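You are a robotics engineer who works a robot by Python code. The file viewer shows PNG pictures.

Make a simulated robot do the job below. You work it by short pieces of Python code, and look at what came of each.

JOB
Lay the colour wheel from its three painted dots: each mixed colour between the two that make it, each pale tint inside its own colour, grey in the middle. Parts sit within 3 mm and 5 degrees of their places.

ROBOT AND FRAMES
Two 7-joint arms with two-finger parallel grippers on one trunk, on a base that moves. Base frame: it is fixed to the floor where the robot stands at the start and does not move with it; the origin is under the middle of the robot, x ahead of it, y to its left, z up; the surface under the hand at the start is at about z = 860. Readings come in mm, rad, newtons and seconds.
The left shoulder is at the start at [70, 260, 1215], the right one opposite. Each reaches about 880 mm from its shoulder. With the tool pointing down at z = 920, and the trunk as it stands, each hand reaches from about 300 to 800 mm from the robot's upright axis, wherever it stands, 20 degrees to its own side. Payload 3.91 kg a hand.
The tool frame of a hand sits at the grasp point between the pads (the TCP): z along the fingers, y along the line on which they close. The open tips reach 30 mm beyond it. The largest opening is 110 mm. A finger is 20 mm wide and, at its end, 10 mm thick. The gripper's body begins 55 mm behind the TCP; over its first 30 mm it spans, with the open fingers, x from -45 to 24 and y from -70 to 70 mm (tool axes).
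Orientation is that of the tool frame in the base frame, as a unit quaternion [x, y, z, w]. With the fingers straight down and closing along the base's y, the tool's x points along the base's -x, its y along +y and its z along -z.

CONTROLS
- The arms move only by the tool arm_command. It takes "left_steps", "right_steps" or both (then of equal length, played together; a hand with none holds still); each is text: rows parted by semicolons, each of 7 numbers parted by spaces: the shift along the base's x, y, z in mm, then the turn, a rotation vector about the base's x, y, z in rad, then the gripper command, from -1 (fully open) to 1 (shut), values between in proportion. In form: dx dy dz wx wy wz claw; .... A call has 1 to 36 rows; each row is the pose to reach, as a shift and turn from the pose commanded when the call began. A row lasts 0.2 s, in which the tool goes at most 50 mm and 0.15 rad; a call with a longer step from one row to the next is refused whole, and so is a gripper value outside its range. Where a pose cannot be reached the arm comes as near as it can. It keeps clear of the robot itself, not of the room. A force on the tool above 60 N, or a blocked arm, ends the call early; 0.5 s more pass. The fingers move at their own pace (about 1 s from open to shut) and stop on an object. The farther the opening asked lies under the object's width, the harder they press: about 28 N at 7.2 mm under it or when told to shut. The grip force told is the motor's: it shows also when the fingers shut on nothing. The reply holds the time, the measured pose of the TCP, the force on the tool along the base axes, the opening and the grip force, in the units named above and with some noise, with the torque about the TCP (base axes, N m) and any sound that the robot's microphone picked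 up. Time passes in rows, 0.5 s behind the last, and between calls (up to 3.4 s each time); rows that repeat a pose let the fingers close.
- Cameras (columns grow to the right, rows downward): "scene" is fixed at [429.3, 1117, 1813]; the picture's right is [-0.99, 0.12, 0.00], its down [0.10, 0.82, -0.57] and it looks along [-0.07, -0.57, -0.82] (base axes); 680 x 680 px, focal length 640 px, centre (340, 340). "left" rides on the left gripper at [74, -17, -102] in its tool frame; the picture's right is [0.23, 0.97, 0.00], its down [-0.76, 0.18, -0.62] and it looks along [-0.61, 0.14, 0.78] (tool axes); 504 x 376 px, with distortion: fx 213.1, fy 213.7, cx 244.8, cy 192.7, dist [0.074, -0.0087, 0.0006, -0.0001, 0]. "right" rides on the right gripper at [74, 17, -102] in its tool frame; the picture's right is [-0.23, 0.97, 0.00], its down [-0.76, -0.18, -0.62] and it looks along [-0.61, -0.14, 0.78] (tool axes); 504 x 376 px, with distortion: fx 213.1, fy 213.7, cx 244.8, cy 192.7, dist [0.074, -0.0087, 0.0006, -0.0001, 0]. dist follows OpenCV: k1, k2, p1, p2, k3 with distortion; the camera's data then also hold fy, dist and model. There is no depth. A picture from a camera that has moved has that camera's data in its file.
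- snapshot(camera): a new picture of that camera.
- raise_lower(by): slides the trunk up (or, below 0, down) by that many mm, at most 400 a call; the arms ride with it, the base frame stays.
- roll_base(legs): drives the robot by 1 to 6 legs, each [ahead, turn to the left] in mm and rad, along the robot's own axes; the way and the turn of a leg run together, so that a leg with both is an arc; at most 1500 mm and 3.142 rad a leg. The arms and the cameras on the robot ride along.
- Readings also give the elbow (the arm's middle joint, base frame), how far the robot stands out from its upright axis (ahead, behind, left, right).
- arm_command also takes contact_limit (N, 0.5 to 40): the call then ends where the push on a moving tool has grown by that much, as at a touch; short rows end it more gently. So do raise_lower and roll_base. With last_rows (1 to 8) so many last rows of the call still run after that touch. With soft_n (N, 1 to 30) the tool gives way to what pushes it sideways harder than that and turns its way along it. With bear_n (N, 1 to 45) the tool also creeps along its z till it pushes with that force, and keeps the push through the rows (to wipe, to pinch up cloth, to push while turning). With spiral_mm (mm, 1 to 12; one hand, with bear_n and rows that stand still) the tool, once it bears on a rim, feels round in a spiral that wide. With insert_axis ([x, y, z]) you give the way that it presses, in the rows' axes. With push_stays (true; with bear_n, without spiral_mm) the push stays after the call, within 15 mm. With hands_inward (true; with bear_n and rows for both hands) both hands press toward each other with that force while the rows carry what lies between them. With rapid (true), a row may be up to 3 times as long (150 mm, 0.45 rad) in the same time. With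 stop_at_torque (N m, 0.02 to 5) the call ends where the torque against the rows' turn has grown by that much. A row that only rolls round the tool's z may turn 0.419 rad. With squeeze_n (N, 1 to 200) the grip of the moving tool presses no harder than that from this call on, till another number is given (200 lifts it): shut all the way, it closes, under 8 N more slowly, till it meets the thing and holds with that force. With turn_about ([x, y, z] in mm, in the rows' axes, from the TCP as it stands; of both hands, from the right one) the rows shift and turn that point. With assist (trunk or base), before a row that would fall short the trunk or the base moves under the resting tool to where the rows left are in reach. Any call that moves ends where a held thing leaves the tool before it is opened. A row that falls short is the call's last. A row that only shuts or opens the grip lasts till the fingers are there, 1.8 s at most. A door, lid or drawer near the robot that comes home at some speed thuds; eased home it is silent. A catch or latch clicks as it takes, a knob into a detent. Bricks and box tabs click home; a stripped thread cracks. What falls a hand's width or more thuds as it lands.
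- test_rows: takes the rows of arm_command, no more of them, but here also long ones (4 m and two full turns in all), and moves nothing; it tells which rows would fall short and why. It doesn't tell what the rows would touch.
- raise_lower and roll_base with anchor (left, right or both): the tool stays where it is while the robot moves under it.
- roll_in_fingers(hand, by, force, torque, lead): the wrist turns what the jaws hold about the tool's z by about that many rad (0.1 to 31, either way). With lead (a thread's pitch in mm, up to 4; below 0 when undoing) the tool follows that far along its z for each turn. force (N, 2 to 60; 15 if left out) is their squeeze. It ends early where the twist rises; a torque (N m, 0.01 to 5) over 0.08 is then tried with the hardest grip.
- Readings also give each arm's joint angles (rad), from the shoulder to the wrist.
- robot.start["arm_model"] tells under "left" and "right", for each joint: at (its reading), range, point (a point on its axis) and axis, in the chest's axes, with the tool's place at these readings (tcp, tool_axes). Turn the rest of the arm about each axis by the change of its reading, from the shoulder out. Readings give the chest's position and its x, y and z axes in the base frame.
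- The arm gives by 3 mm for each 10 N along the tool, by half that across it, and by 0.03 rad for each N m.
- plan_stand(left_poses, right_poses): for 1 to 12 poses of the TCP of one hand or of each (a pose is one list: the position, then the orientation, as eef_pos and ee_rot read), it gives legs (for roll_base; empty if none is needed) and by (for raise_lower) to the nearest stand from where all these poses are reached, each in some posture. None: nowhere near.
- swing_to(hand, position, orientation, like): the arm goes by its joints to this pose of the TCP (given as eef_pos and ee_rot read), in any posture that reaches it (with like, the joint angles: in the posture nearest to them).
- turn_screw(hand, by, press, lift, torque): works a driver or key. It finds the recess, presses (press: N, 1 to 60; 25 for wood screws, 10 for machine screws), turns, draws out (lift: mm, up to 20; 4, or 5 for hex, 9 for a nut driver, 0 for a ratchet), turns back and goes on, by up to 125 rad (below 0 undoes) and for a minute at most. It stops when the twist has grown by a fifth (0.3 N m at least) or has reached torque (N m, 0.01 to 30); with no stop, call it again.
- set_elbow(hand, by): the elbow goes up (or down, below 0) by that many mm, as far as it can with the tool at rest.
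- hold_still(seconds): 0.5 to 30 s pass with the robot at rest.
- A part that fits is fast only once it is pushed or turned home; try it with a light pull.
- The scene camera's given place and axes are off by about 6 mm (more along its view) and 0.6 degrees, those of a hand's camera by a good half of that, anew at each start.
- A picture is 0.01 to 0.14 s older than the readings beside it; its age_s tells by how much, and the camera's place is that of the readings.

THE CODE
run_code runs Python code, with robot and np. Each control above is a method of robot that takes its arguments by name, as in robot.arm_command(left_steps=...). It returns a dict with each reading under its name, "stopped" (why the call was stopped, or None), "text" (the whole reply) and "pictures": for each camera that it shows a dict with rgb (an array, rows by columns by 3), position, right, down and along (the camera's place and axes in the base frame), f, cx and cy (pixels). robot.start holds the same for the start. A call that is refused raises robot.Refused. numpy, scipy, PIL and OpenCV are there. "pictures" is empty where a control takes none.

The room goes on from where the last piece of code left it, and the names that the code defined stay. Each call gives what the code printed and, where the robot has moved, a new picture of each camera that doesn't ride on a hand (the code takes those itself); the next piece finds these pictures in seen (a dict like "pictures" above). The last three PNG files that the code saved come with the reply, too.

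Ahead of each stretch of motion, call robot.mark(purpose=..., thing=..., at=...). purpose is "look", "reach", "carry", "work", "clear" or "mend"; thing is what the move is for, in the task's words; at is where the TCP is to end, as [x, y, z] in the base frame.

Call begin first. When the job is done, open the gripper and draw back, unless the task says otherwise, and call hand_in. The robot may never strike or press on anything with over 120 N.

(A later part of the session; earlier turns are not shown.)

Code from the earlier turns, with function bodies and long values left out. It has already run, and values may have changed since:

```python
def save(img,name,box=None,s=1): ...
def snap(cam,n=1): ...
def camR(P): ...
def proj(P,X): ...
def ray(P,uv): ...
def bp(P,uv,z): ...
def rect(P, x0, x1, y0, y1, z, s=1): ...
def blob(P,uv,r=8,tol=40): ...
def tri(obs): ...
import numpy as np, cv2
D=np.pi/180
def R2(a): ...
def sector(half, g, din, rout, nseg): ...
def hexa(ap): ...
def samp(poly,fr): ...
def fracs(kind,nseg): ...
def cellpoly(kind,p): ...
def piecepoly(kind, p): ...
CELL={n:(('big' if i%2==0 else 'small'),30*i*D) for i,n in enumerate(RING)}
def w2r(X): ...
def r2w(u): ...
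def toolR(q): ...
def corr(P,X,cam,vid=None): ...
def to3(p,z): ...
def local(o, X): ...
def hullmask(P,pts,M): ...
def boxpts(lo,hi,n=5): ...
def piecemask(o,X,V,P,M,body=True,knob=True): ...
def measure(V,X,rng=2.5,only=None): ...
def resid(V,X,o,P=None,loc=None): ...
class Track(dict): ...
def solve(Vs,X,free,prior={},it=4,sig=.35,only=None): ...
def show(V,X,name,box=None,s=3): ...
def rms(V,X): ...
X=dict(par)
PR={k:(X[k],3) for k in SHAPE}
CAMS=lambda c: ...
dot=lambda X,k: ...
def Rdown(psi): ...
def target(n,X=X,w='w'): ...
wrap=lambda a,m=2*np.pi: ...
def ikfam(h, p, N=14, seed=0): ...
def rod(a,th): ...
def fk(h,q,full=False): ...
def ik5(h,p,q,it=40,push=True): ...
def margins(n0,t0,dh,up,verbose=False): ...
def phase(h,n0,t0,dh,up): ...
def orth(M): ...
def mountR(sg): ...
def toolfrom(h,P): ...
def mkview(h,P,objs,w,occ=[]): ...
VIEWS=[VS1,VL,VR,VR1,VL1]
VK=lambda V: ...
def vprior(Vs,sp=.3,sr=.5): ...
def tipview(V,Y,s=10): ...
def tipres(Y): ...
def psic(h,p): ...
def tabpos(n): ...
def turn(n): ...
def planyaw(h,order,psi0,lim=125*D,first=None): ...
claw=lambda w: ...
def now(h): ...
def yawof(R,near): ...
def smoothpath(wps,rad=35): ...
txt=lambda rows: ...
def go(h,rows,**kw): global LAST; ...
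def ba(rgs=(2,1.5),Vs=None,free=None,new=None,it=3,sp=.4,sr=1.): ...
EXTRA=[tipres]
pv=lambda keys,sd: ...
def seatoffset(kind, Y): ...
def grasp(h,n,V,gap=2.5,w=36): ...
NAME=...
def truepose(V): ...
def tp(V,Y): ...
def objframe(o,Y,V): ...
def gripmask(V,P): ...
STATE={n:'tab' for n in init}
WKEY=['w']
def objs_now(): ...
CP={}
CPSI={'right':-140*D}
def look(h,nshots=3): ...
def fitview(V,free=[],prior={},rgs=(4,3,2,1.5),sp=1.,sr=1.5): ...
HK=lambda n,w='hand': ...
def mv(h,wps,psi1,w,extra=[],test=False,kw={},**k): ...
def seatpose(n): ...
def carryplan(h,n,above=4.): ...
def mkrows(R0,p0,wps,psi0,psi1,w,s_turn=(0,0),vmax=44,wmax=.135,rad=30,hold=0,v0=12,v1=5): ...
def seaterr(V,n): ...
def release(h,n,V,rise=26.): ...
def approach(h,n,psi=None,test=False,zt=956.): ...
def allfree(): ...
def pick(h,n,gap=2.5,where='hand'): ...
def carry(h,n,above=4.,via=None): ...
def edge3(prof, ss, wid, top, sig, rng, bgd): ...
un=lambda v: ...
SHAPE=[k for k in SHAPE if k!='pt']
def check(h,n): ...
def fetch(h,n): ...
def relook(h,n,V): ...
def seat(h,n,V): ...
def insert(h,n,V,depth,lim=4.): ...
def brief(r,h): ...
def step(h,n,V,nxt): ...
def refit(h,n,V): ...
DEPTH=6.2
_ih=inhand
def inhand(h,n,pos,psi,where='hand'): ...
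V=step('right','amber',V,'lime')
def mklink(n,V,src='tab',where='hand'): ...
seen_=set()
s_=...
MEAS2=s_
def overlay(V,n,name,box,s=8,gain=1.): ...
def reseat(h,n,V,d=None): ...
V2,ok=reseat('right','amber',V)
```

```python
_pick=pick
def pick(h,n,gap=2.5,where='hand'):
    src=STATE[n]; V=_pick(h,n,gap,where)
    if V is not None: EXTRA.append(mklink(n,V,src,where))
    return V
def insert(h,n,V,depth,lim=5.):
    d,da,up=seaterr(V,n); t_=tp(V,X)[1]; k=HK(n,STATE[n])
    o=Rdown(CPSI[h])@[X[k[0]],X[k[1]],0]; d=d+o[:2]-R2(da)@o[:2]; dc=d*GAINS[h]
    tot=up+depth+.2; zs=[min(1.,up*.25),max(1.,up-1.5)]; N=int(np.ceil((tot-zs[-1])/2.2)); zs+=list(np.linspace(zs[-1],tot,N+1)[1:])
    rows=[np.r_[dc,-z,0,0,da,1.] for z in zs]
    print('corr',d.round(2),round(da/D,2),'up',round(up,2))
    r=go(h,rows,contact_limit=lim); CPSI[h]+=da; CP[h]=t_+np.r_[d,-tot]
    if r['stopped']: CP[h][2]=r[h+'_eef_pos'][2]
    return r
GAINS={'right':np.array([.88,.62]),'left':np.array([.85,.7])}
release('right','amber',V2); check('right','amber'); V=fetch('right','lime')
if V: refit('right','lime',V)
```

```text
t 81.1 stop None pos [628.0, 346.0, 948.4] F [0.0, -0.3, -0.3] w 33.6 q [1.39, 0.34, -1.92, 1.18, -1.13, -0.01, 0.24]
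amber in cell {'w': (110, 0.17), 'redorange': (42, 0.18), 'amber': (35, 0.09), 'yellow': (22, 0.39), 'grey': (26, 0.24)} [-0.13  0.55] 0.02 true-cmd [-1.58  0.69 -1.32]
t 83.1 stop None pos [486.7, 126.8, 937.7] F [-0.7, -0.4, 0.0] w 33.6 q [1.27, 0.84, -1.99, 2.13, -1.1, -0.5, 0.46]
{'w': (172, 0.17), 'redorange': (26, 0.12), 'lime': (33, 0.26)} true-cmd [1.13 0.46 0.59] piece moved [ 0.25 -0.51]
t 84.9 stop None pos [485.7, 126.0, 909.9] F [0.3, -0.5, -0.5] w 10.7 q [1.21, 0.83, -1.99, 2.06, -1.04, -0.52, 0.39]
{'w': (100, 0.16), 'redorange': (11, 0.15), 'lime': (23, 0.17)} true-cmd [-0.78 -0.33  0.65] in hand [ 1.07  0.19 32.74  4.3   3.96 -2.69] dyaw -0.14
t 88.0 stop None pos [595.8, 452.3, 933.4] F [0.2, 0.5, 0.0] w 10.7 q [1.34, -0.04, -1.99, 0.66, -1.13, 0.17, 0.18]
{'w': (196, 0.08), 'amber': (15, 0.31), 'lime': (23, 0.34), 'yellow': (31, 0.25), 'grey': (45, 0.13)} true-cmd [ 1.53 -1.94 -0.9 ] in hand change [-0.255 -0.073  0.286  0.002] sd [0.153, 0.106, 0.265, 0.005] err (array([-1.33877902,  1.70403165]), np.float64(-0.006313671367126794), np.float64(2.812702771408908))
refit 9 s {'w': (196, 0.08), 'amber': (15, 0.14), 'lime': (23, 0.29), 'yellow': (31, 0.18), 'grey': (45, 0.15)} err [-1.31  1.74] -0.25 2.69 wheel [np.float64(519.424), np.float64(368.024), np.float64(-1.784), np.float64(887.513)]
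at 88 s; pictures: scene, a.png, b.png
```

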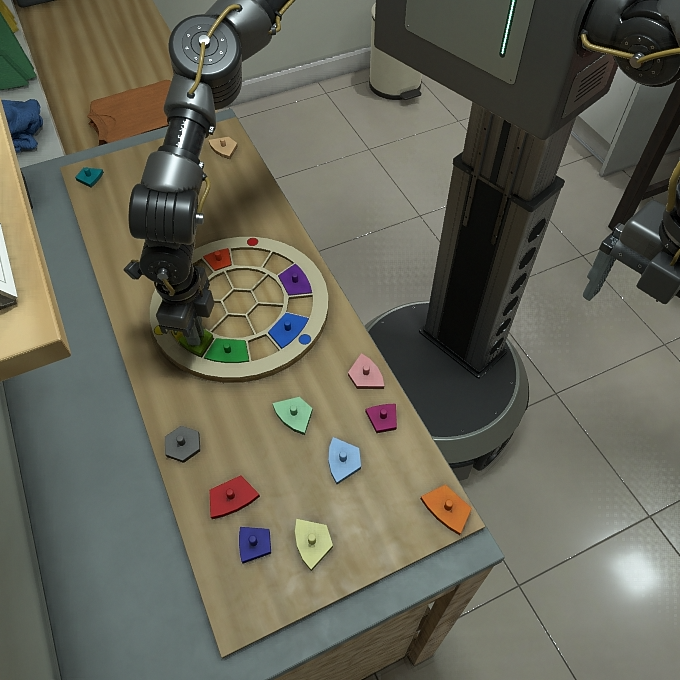

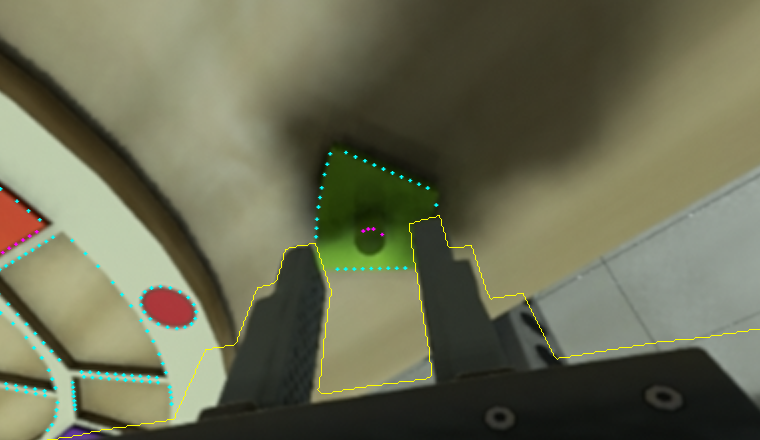

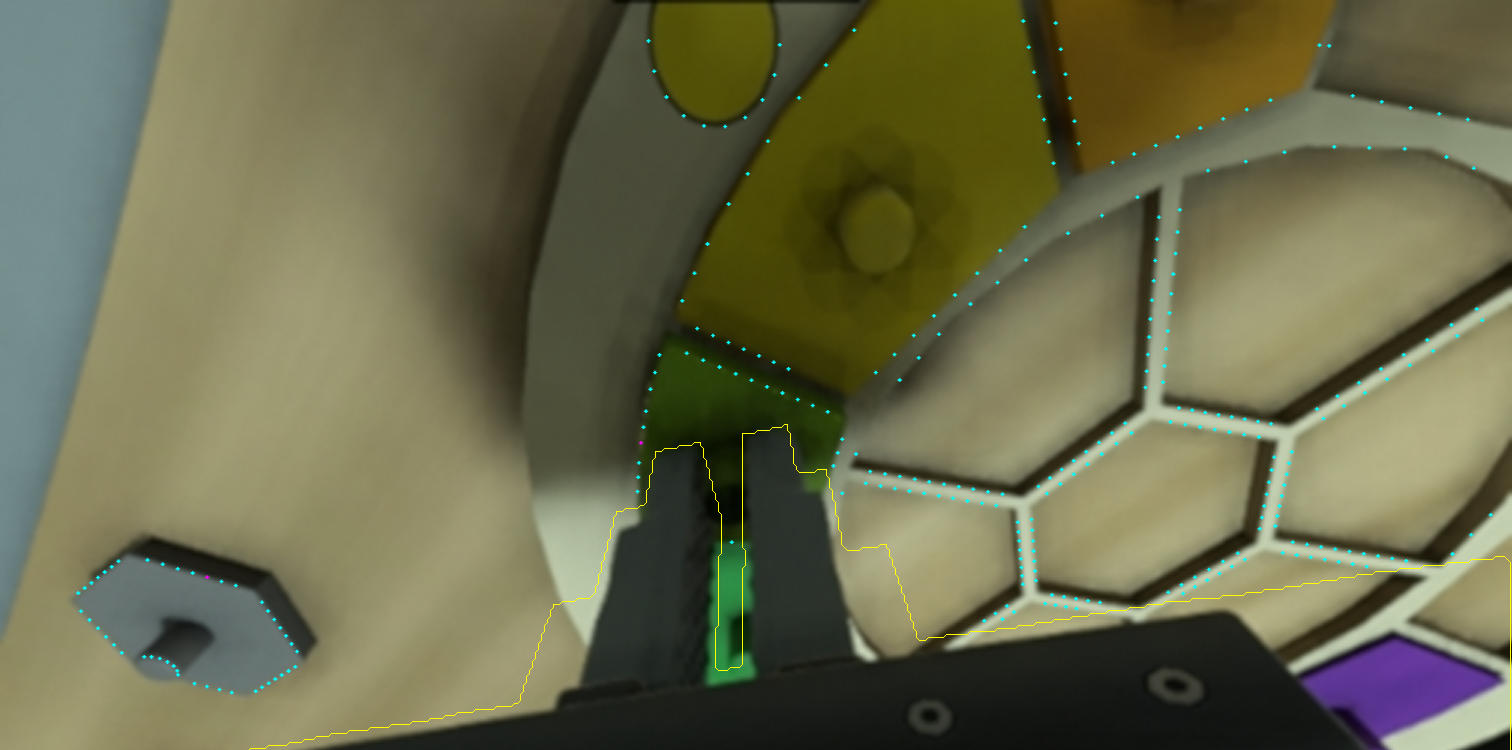

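```python
def lineup(h,n,V):
    d,da,up=seaterr(V,n); t_=tp(V,X)[1]; dc=d*GAINS[h]; dz=max(0,up-1.5)
    r=go(h,[np.r_[dc,-dz*f,0,0,da,1.] for f in(.6,1)]); CPSI[h]+=da; CP[h]=t_+np.r_[d,-dz]
    kk=HK(n,STATE[n]); old={q:X[q] for q in kk}
    Vn=look(h); fitview(Vn,kk,{q:(old[q],s_) for q,s_ in zip(kk,(.1,.1,.1,.002,3,3))}); VIEWS.append(Vn); e=seaterr(Vn,n); CP[h]=tp(Vn,X)[1]
    print('lineup applied',dc.round(2),'left',e[0].round(2),round(e[1]/D,2),round(e[2],2)); return Vn
def step(h,n,V,nxt):
    if np.linalg.norm(seaterr(V,n)[0])>1.5: V=lineup(h,n,V)
    V2,ok=seat(h,n,V)
    if not ok: V2['seated']=False; show(V2,X,'a.png',(100,40,440,250),4); return V2
    release(h,n,V2); Vc=check(h,n)
    if not nxt: return Vc
    V=fetch(h,nxt)
    if V: refit(h,nxt,V)
    return V
V=step('right','lime',V,'teal')
```

```text
t 88.5 stop None pos [593.9, 454.2, 931.5] F [-0.3, 0.0, -0.4] w 10.7 q [1.34, -0.04, -1.99, 0.65, -1.13, 0.17, 0.18]
lineup applied [-1.15  1.08] left [-0.03  0.12] 0.2 2.07
corr [-0.03  0.12] 0.2 up 2.07
t 89.9 stop stopped in row 4 (right hand): the force on the tool changed by as much as was asked; the commanded pose now lies on the row's line, as far along as the tool got pos [593.4, 454.2, 930.8] F [0.7, 0.2, -0.2] w 10.7 q [1.33, -0.05, -2.0, 0.64, -1.12, 0.17, 0.18]
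  > stopped in row 4 (right hand): the force on the tool changed by as much as was asked; the commanded pose now lies on the row's line, as far along as the tool got
{'w': (185, 0.09), 'amber': (13, 0.12), 'lime': (22, 0.24), 'yellow': (32, 0.3), 'grey': (45, 0.18)} err [-0.06 -0.29] 0.14 depth 0.54 hand down 0.46 in hand change [ 0.044 -0.024  0.08   0.002]
NOT SEATED
at 90 s; pictures: scene, a.png
```

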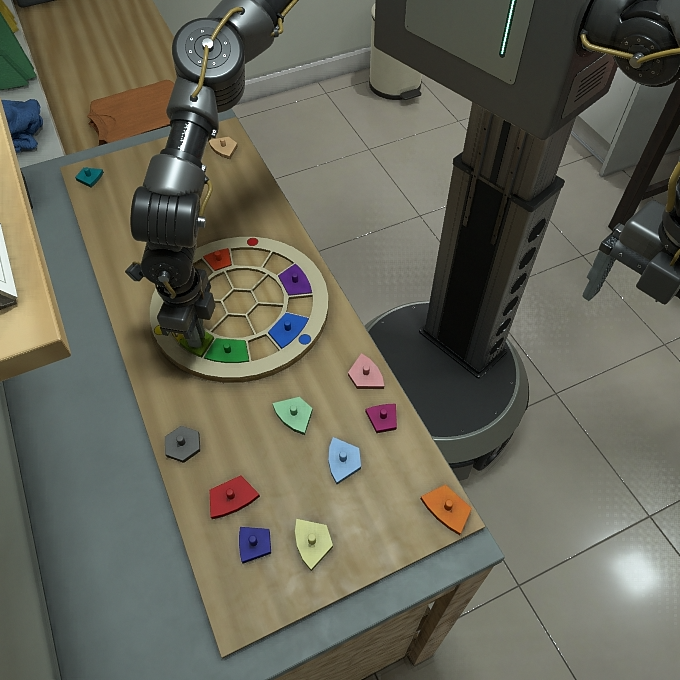

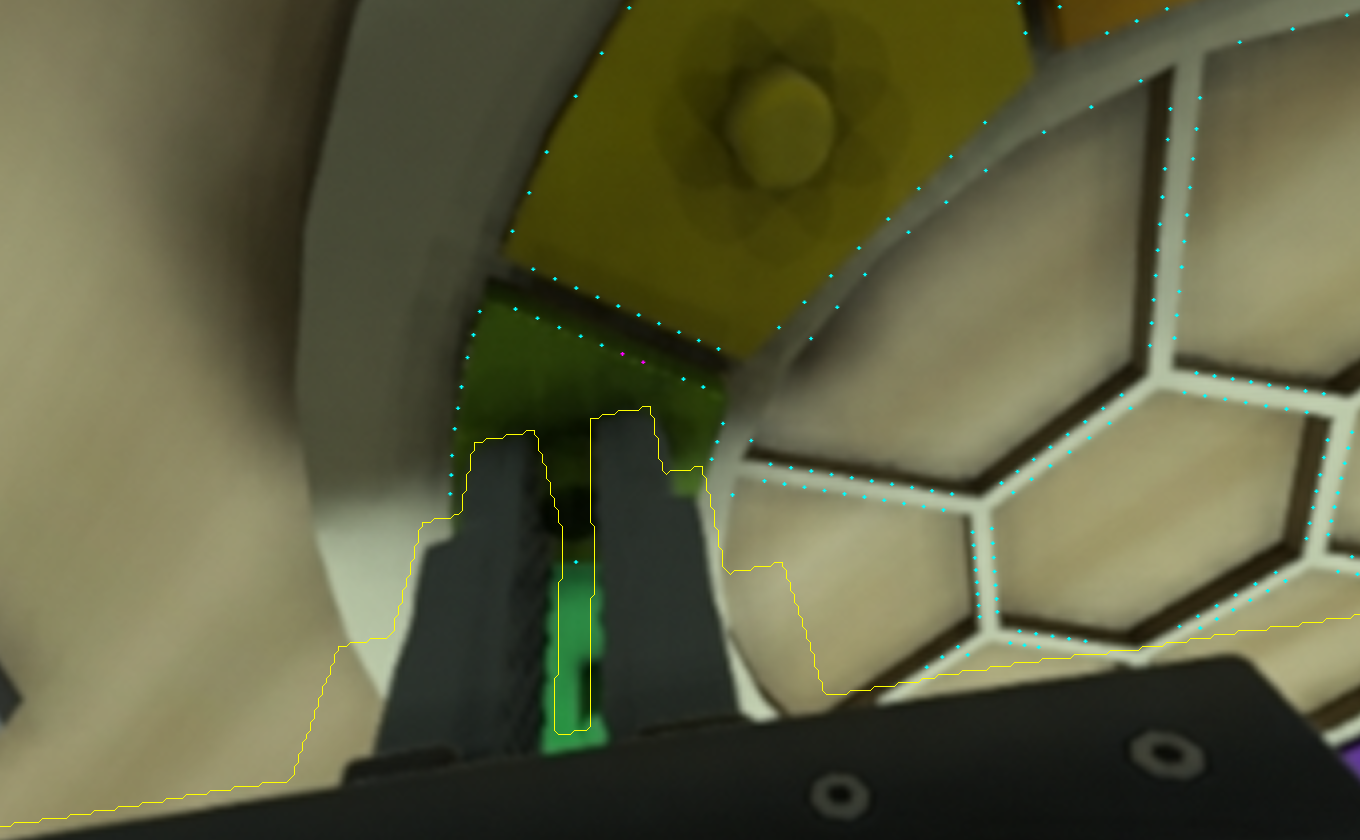

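```python
V['wt']=1; VIEWS.append(V)
sd=ba((2,1.5),free=allfree(),sp=.9,sr=1.4,new=VIEWS[-3:],it=3)
pv(SHAPE+CAMS('right')+['wz','pz','qz'],sd); print({k:np.round(seatoffset(k,X),2) for k in('big','small','tint','hex')})
def celloff(V,n):
    e,da,up=seaterr(V,n); return (R2(-seatpose(n)[1])@-e).round(2),round(-da/D,2),round(up,2)
for n in STATE:
    if STATE[n]!='tab': print(n,STATE[n],celloff(V,n))
print([round(X[k],3) for k in HK('lime')])
overlay(V,'lime','a.png',(195,95,305,200),10,2.); overlay(VIEWS[-4],'lime','b.png',(195,95,305,200),10,2.)
```

```text
{'half': (18.0, 0.01), 'w_g': (1.79, 0.01), 'w_dbig': (87.23, 0.06), 'w_dsmall': (89.7, 0.06), 'w_rout': (136.02, 0.09), 'w_dtint': (31.16, 0.02), 'w_rtint': (82.56, 0.06), 'w_hex': (27.65, 0.02), 'w_dot': (150.7, 0.1), 'w_dr': (11.31, 0.02), 'p_g': (2.01, 0.08), 'p_dbig': (87.06, 0.33), 'p_dsmall': (89.26, 0.34), 'p_rout': (134.93, 0.34), 'p_dtint': (31.38, 0.18), 'p_rtint': (82.04, 0.18), 'p_hex': (27.19, 0.04), 'k_big': (111.62, 0.34), 'k_small': (113.19, 0.34), 'k_tint': (58.65, 0.19), 'kr': (5.11, 0.05), 'kh': (15.88, 0.06), 'c_right_0': (1.22, 0.11), 'c_right_1': (0.35, 0.17), 'c_right_2': (-0.79, 0.21), 'c_right_3': (3.72, 0.34), 'c_right_4': (-2.33, 0.49), 'c_right_5': (5.19, 0.57), 'wz': (887.55, 0.24), 'pz': (877.46, 0.24), 'qz': (890.47, 0.24)}
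{'big': array([112.28,   0.43]), 'small': array([113.95,   0.32]), 'tint': array([58.83,  0.32]), 'hex': array([0.  , 0.46])}
redorange in (array([0.17, 0.39]), np.float64(-0.3), np.float64(-6.08))
blue in (array([0.41, 0.7 ]), np.float64(0.03), np.float64(-6.08))
green in (array([-0.13,  0.05]), np.float64(-0.02), np.float64(-6.08))
purple in (array([-0.03, -0.23]), np.float64(0.22), np.float64(-6.08))
amber in (array([ 0.1 , -0.57]), np.float64(-0.23), np.float64(-6.08))
lime hand (array([0.19, 0.2 ]), np.float64(-0.19), np.float64(-0.46))
yellow in (array([-0.45, -0.53]), np.float64(0.01), np.float64(-6.08))
[np.float64(0.964), np.float64(0.168), np.float64(33.063), np.float64(4.3), np.float64(12.737), np.float64(-8.527)]
at 90 s; pictures: a.png, b.png
```

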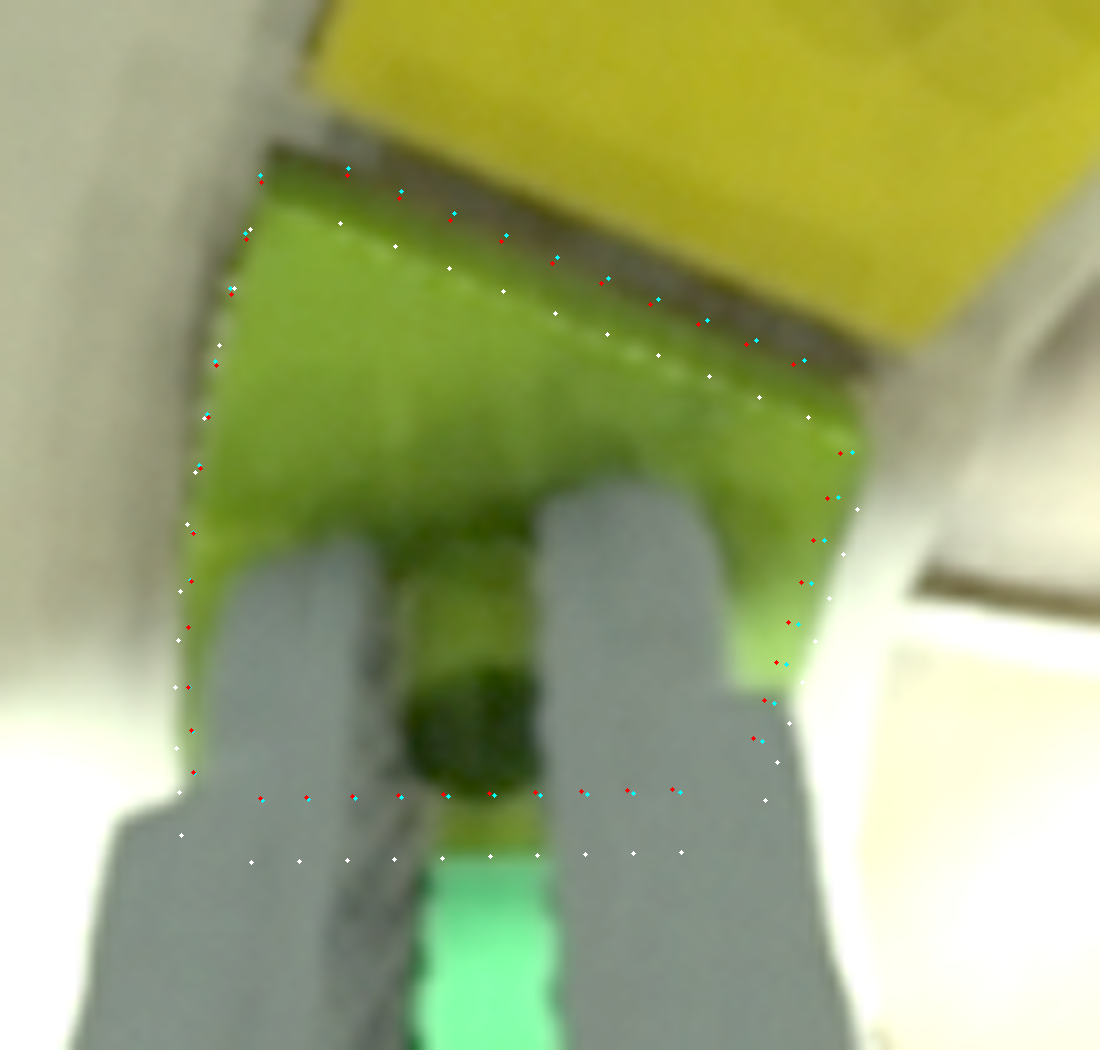

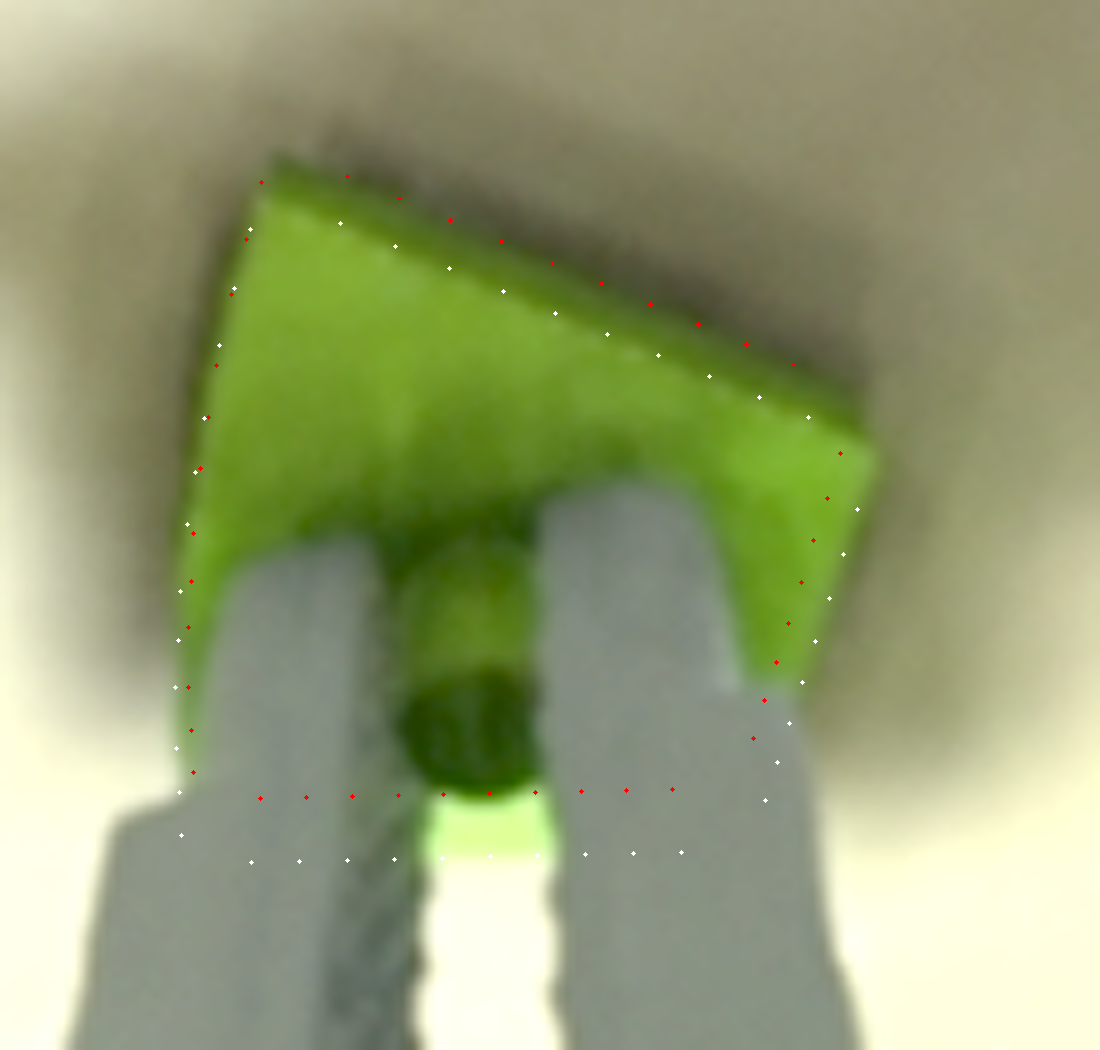

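```python
def reseat(h,n,V,d=None,lim=9):
    e,da,up=seaterr(V,n); d=e if d is None else np.array(d); t_=tp(V,X)[1]; z0=t_[2]-up
    tot=up+DEPTH+.8; zs=[-.4]+list(np.linspace(-.4,tot,6)[1:])
    robot.mark(purpose='mend',thing=NAME[n],at=[float(v) for v in t_+np.r_[d,-tot]])
    r=go(h,[np.r_[d,-z,0,0,da,1.] for z in zs],contact_limit=lim); CPSI[h]+=da; CP[h]=t_+np.r_[d,-tot]
    kk=HK(n,STATE[n]); old=np.array([X[q] for q in kk])
    V2=look(h); V2['seated']=True; fitview(V2,kk,{**PR,kk[2]:(old[2],.3),kk[0]:(old[0],.2),kk[1]:(old[1],.2)}); t_=tp(V2,X)[1]; e=seaterr(V2,n)
    print(rms(V2,X),'radial/tangential',celloff(V2,n),'hand down',round(z0-t_[2],2),'T',r[h+'_ft_torque']); CP[h]=t_
    ok=z0-t_[2]>DEPTH-1.5
    if ok: VIEWS.append(V2)
    return V2,ok
d=seaterr(V,'lime')[0]+R2(seatpose('lime')[1])@[-.2,0]
V2,ok=reseat('right','lime',V,d); print(d,ok); show(V2,X,'a.png',(100,40,440,250),3)
```

```text
t 91.5 stop None pos [594.8, 454.3, 924.5] F [1.1, 0.0, 0.5] w 10.7 q [1.32, -0.06, -2.01, 0.61, -1.11, 0.19, 0.16]
{'w': (154, 0.07), 'amber': (14, 0.13), 'lime': (23, 0.07), 'yellow': (22, 0.14), 'grey': (45, 0.15)} radial/tangential (array([ 0.11, -0.36]), np.float64(0.3), np.float64(-6.19)) hand down 5.99 T [-0.02, -0.01, 0.05]
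[-0.11246137 -0.42566154] True
at 91 s; pictures: scene, a.png
```

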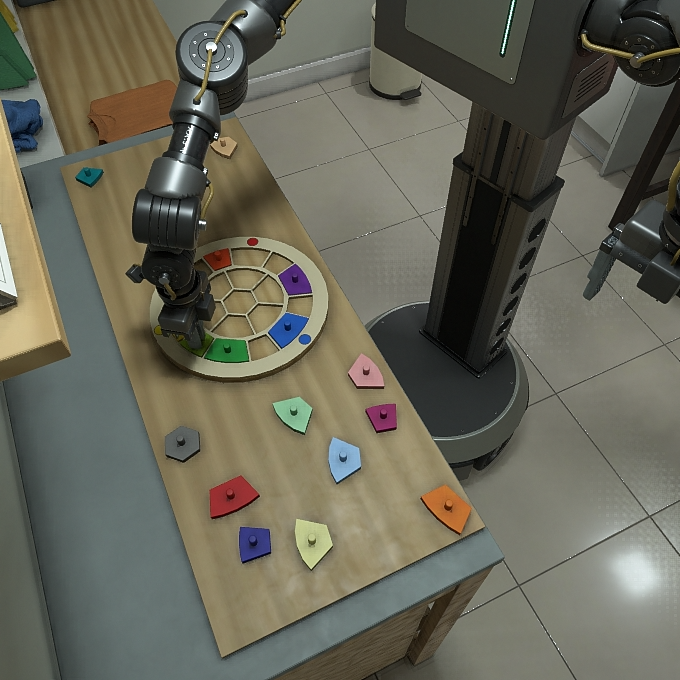

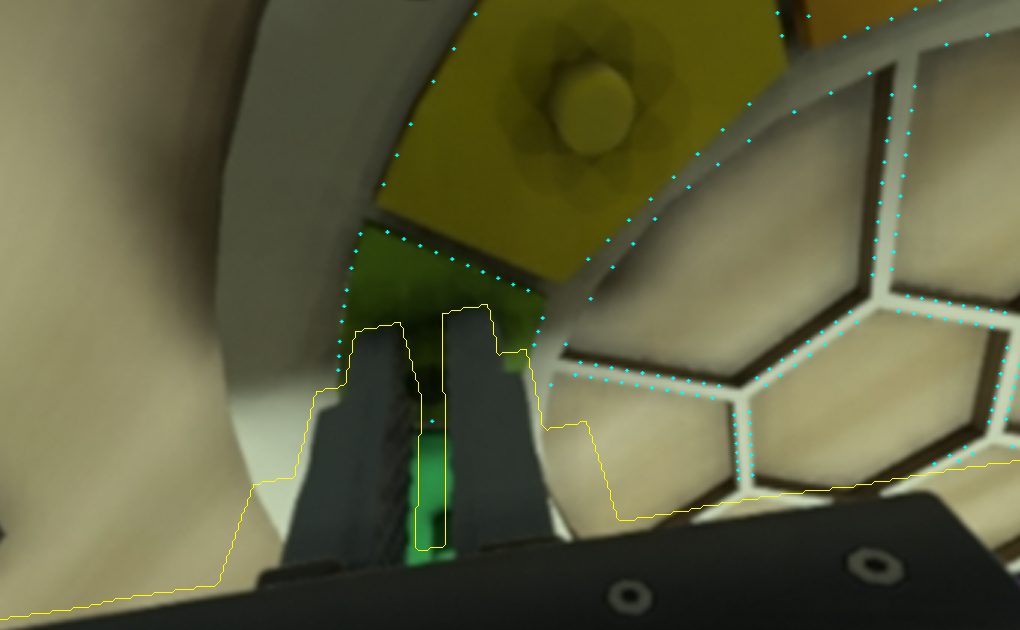

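```python
_so=seatoffset
def seatoffset(kind,Y):
    k,g=_so(kind,Y); return k-(.15 if kind=='small' else 0),g
def insert(h,n,V,depth,lim=10.):
    d,da,up=seaterr(V,n); t_=tp(V,X)[1]; k=HK(n,STATE[n])
    o=Rdown(CPSI[h])@[X[k[0]],X[k[1]],0]; d=d+o[:2]-R2(da)@o[:2]; dc=d*GAINS[h]
    tot=up+depth+.3; zs=([(up-1)*.6] if up>2.2 else [])+[max(up-1,.3),up,up+1,up+2.4,(up+2.4+tot)/2,tot]
    rows=[np.r_[dc,-z,0,0,da,1.] for z in zs]
    print('corr',d.round(2),round(da/D,2),'up',round(up,2))
    r=go(h,rows,contact_limit=lim); CPSI[h]+=da; CP[h]=t_+np.r_[d,-tot]
    if r['stopped']: CP[h][2]=r[h+'_eef_pos'][2]
    return r
release('right','lime',V2); check('right','lime'); V=fetch('right','teal')
if V: refit('right','teal',V)
```

```text
t 93.2 stop None pos [594.9, 454.2, 950.0] F [-0.8, -0.1, 0.2] w 33.5 q [1.37, -0.02, -1.96, 0.72, -1.16, 0.14, 0.2]
lime in cell {'w': (235, 0.1), 'green': (20, 0.2), 'amber': (13, 0.09), 'lime': (30, 0.2), 'yellow': (32, 0.21), 'grey': (46, 0.17)} [-0.55  0.09] -0.21 true-cmd [-0.45  0.04 -0.03]
t 96.3 stop None pos [833.7, -37.3, 937.0] F [0.0, 0.9, 0.2] w 33.5 q [1.31, 0.8, -2.17, 0.57, -0.93, 0.52, -0.58]
{'teal': (35, 0.12)} true-cmd [-0.6  -0.25  0.96] piece moved [0.14 0.16]
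t 98.2 stop None pos [833.7, -37.5, 909.7] F [-0.2, 0.0, 0.7] w 10.6 q [1.22, 0.72, -2.23, 0.42, -0.84, 0.62, -0.54]
{'teal': (22, 0.15)} true-cmd [-0.25 -0.04 -0.34] in hand [ 1.14 -0.16 31.95  6.16  4.01 -1.76] dyaw 0.09
t 102.6 stop None pos [483.2, 479.0, 932.8] F [-1.0, 0.4, -0.6] w 10.6 q [1.3, -0.06, -1.81, 0.99, -1.23, -0.1, 1.27]
{'w': (95, 0.12), 'blue': (41, 0.12), 'green': (36, 0.49), 'teal': (21, 0.19), 'lime': (23, 0.2), 'grey': (20, 0.24)} true-cmd [-0.9  -0.43 -1.25] in hand change [-0.356 -0.176 -0.172  0.002] sd [0.142, 0.117, 0.277, 0.006] err (array([ 0.96978325, -0.08788731]), np.float64(-0.002276681361327082), np.float64(2.9233594748843643))
refit 11 s {'w': (95, 0.1), 'blue': (41, 0.1), 'green': (38, 0.2), 'teal': (21, 0.36), 'lime': (22, 0.22), 'grey': (20, 0.25)} err [0.96 0.1 ] -0.14 2.88 wheel [np.float64(519.396), np.float64(368.06), np.float64(-1.783), np.float64(887.512)]
at 103 s; pictures: scene, a.png, b.png
```

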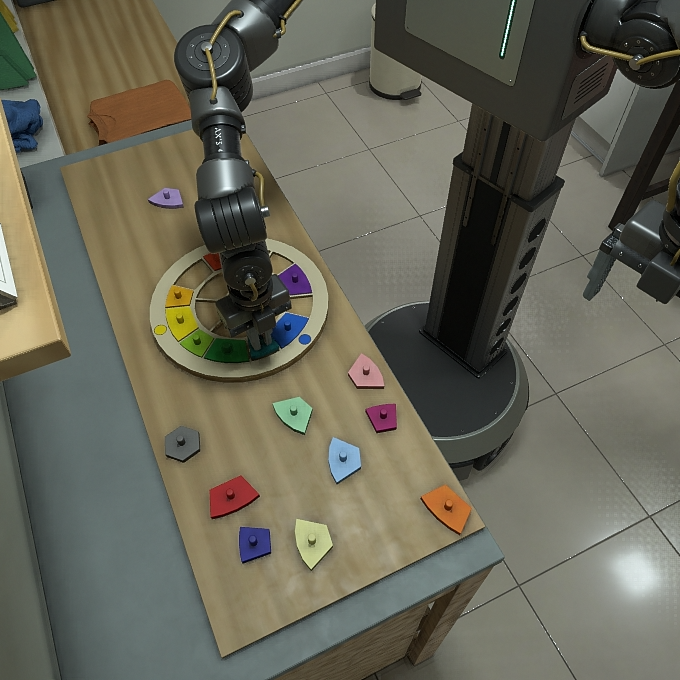

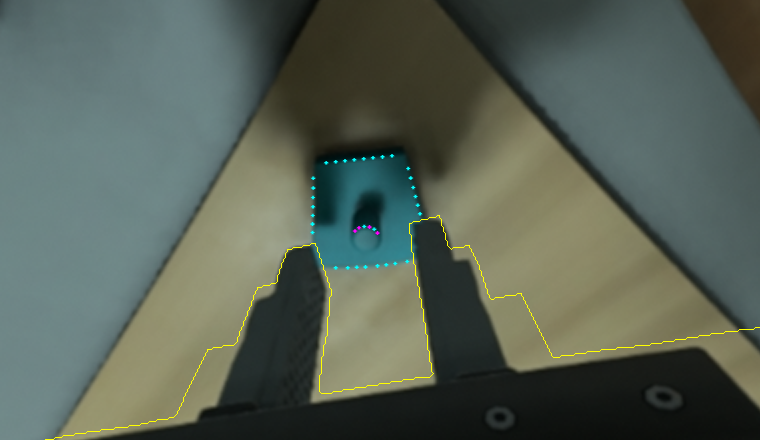

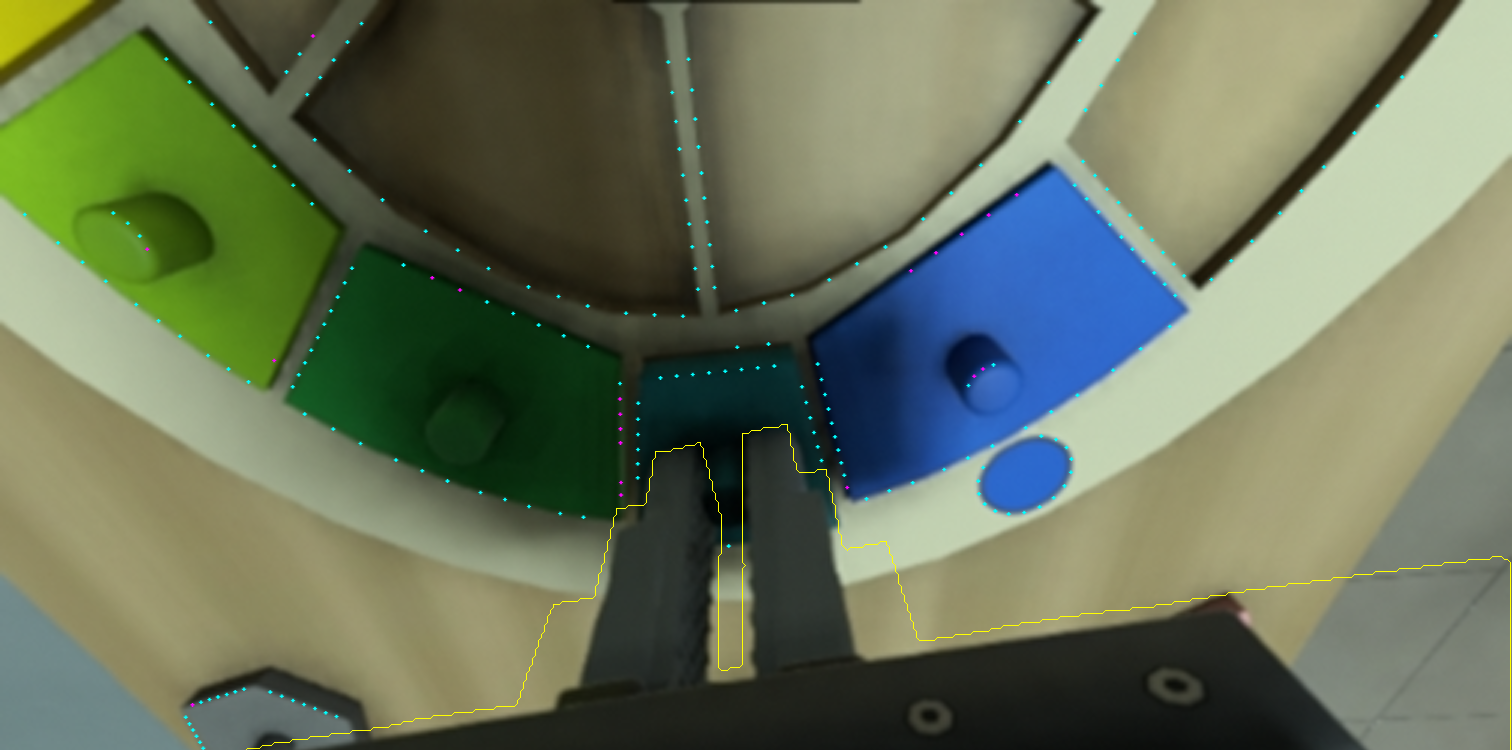

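```python
V=step('right','teal',V,'lavender')
```

```text
corr [0.96 0.1 ] -0.14 up 2.88
t 104.5 stop None pos [482.9, 478.7, 923.3] F [-1.6, -1.0, 1.0] w 10.6 q [1.28, -0.07, -1.83, 0.94, -1.21, -0.1, 1.24]
{'w': (92, 0.13), 'blue': (44, 0.13), 'green': (36, 0.19), 'teal': (22, 0.13), 'lime': (21, 0.27), 'grey': (14, 0.25)} err [-0.53 -0.21] 0.19 depth 6.6 hand down 6.66 in hand change [ 0.149 -0.081 -0.054 -0.005]
t 106.1 stop None pos [484.8, 478.9, 948.0] F [-0.6, 0.4, -0.3] w 33.7 q [1.32, -0.06, -1.82, 1.01, -1.24, -0.09, 1.29]
teal in cell {'w': (93, 0.1), 'blue': (34, 0.06), 'green': (35, 0.29), 'teal': (28, 0.17), 'lime': (36, 0.34), 'grey': (29, 0.22)} [-0.38  0.23] -0.33 true-cmd [0.98 0.76 0.29]
t 109.0 stop None pos [661.3, 57.2, 935.8] F [-0.3, -0.1, 0.2] w 33.7 q [1.29, 1.05, -1.86, 1.63, -1.04, -0.17, 0.76]
{'lavender': (31, 0.12)} true-cmd [-0.82 -0.7  -0.9 ] piece moved [0.28 0.03]
t 110.7 stop None pos [662.2, 59.2, 910.8] F [0.6, 1.1, -0.2] w 10.8 q [1.23, 1.02, -1.86, 1.57, -0.99, -0.17, 0.73]
{'lavender': (26, 0.11)} true-cmd [0.62 0.18 0.24] in hand [ 0.38 -0.16 32.59  5.53 -1.33 -1.42] dyaw -0.0
t 115.7 stop None pos [463.8, 350.4, 934.7] F [0.2, -0.2, 0.3] w 10.7 q [1.38, 0.24, -1.99, 1.66, -1.12, -0.22, -0.59]
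{'w': (234, 0.12), 'redorange': (37, 0.49), 'blue': (32, 0.13), 'lavender': (26, 0.16), 'purple': (14, 0.12)} true-cmd [0.27 1.18 0.51] in hand change [ 0.113 -0.089 -0.04  -0.001] sd [0.128, 0.088, 0.264, 0.005] err (array([-0.14317358, -1.29071257]), np.float64(0.00011005914985773302), np.float64(4.549378504165588))
refit 13 s {'w': (234, 0.11), 'redorange': (37, 0.43), 'blue': (32, 0.19), 'lavender': (26, 0.19), 'purple': (14, 0.06)} err [-0.1  -1.18] -0.03 4.45 wheel [np.float64(519.372), np.float64(368.018), np.float64(-1.783), np.float64(887.585)]
at 116 s; pictures: scene, a.png, b.png
```

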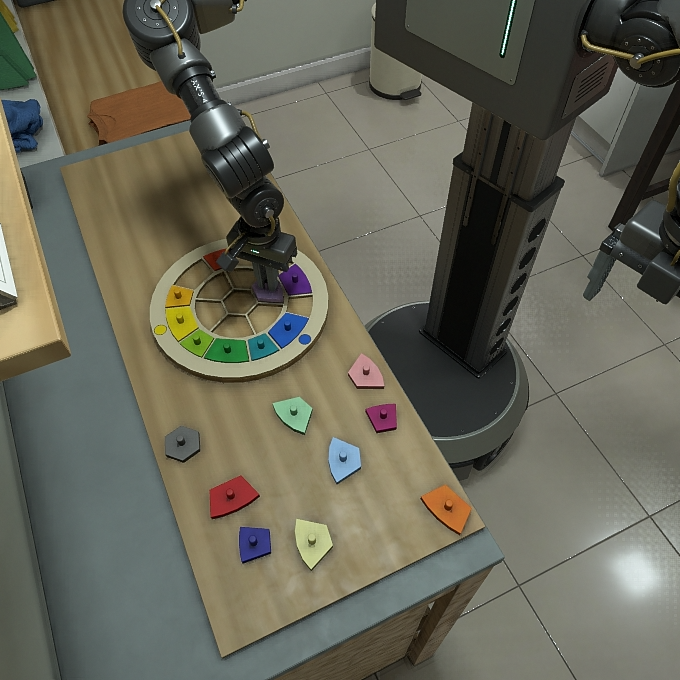

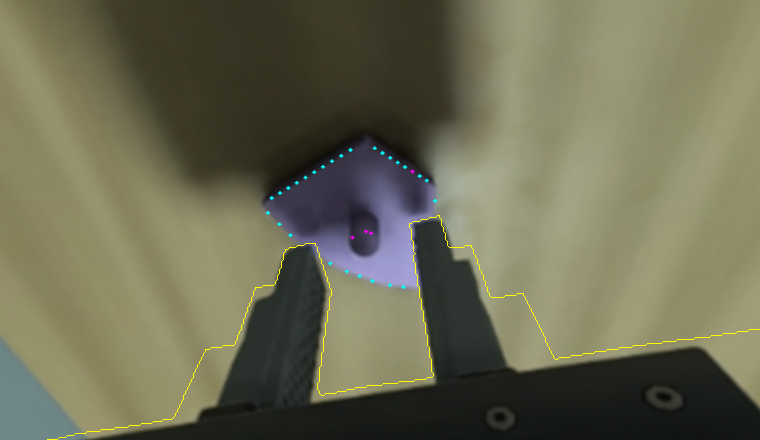

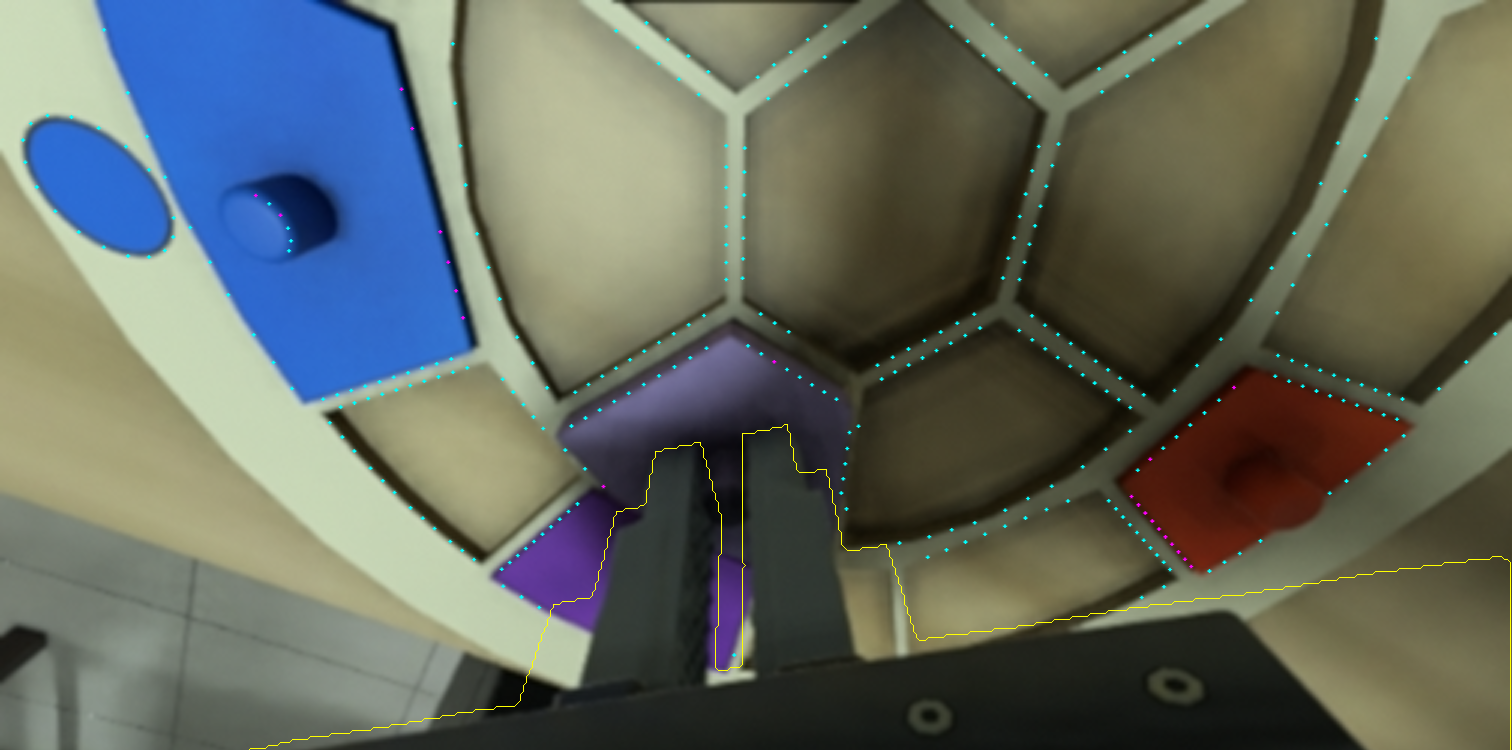

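```python
V=step('right','lavender',V,'peach')
```

```text
corr [-0.1  -1.18] -0.03 up 4.45
t 117.5 stop None pos [463.5, 350.3, 922.8] F [-0.2, 0.6, 1.4] w 10.7 q [1.36, 0.23, -2.0, 1.63, -1.1, -0.23, -0.61]
{'w': (222, 0.1), 'redorange': (33, 0.43), 'blue': (30, 0.09), 'lavender': (26, 0.11), 'purple': (14, 0.02)} err [-0.42 -0.3 ] 0.03 depth 6.02 hand down 5.93 in hand change [-0.149  0.079  0.095 -0.001]
t 119.2 stop None pos [463.9, 350.6, 948.5] F [0.6, 0.1, 0.7] w 33.8 q [1.4, 0.25, -1.98, 1.7, -1.14, -0.22, -0.56]
lavender in cell {'w': (261, 0.1), 'redorange': (38, 0.38), 'blue': (31, 0.12), 'lavender': (29, 0.11), 'purple': (29, 0.07)} [-0.33 -0.03] 0.12 true-cmd [ 0.05 -1.    0.49]
t 122.0 stop None pos [540.9, -98.8, 934.2] F [-0.5, 0.9, 0.1] w 33.8 q [1.31, 1.49, -2.14, 2.04, -0.79, -0.36, -1.58]
{'peach': (34, 0.12)} true-cmd [ 0.68  0.16 -1.25] piece moved [-0.07 -0.18]
t 123.7 stop None pos [538.6, -97.8, 911.7] F [0.7, -1.0, -0.1] w 10.6 q [1.24, 1.44, -2.17, 1.99, -0.7, -0.37, -1.59]
{'peach': (24, 0.09)} true-cmd [-0.19  0.32  0.45] in hand [ 3.500e-01 -1.000e-02  3.307e+01  2.730e+00  1.720e+00  1.630e+00] dyaw 0.12
t 127.3 stop None pos [564.0, 329.5, 936.1] F [0.4, 0.4, -0.7] w 10.6 q [1.34, 0.38, -1.87, 1.45, -1.17, -0.17, 0.46]
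{'w': (122, 0.15), 'redorange': (44, 0.18), 'green': (23, 0.14), 'amber': (40, 0.31), 'lime': (43, 0.28), 'yellow': (45, 0.26), 'peach': (20, 0.21)} true-cmd [ 0.69 -0.54  1.41] in hand change [ 0.099  0.076  0.1   -0.004] sd [0.18, 0.151, 0.256, 0.005] err (array([-0.87493815,  0.75606833]), np.float64(0.0011279448186929386), np.float64(5.308614298972088))
refit 13 s {'w': (122, 0.14), 'redorange': (44, 0.14), 'green': (23, 0.15), 'amber': (40, 0.27), 'lime': (43, 0.2), 'yellow': (45, 0.24), 'peach': (19, 0.28)} err [-0.75  0.64] -0.06 5.17 wheel [np.float64(519.346), np.float64(368.022), np.float64(-1.783), np.float64(887.645)]
at 127 s; pictures: scene, a.png, b.png
```

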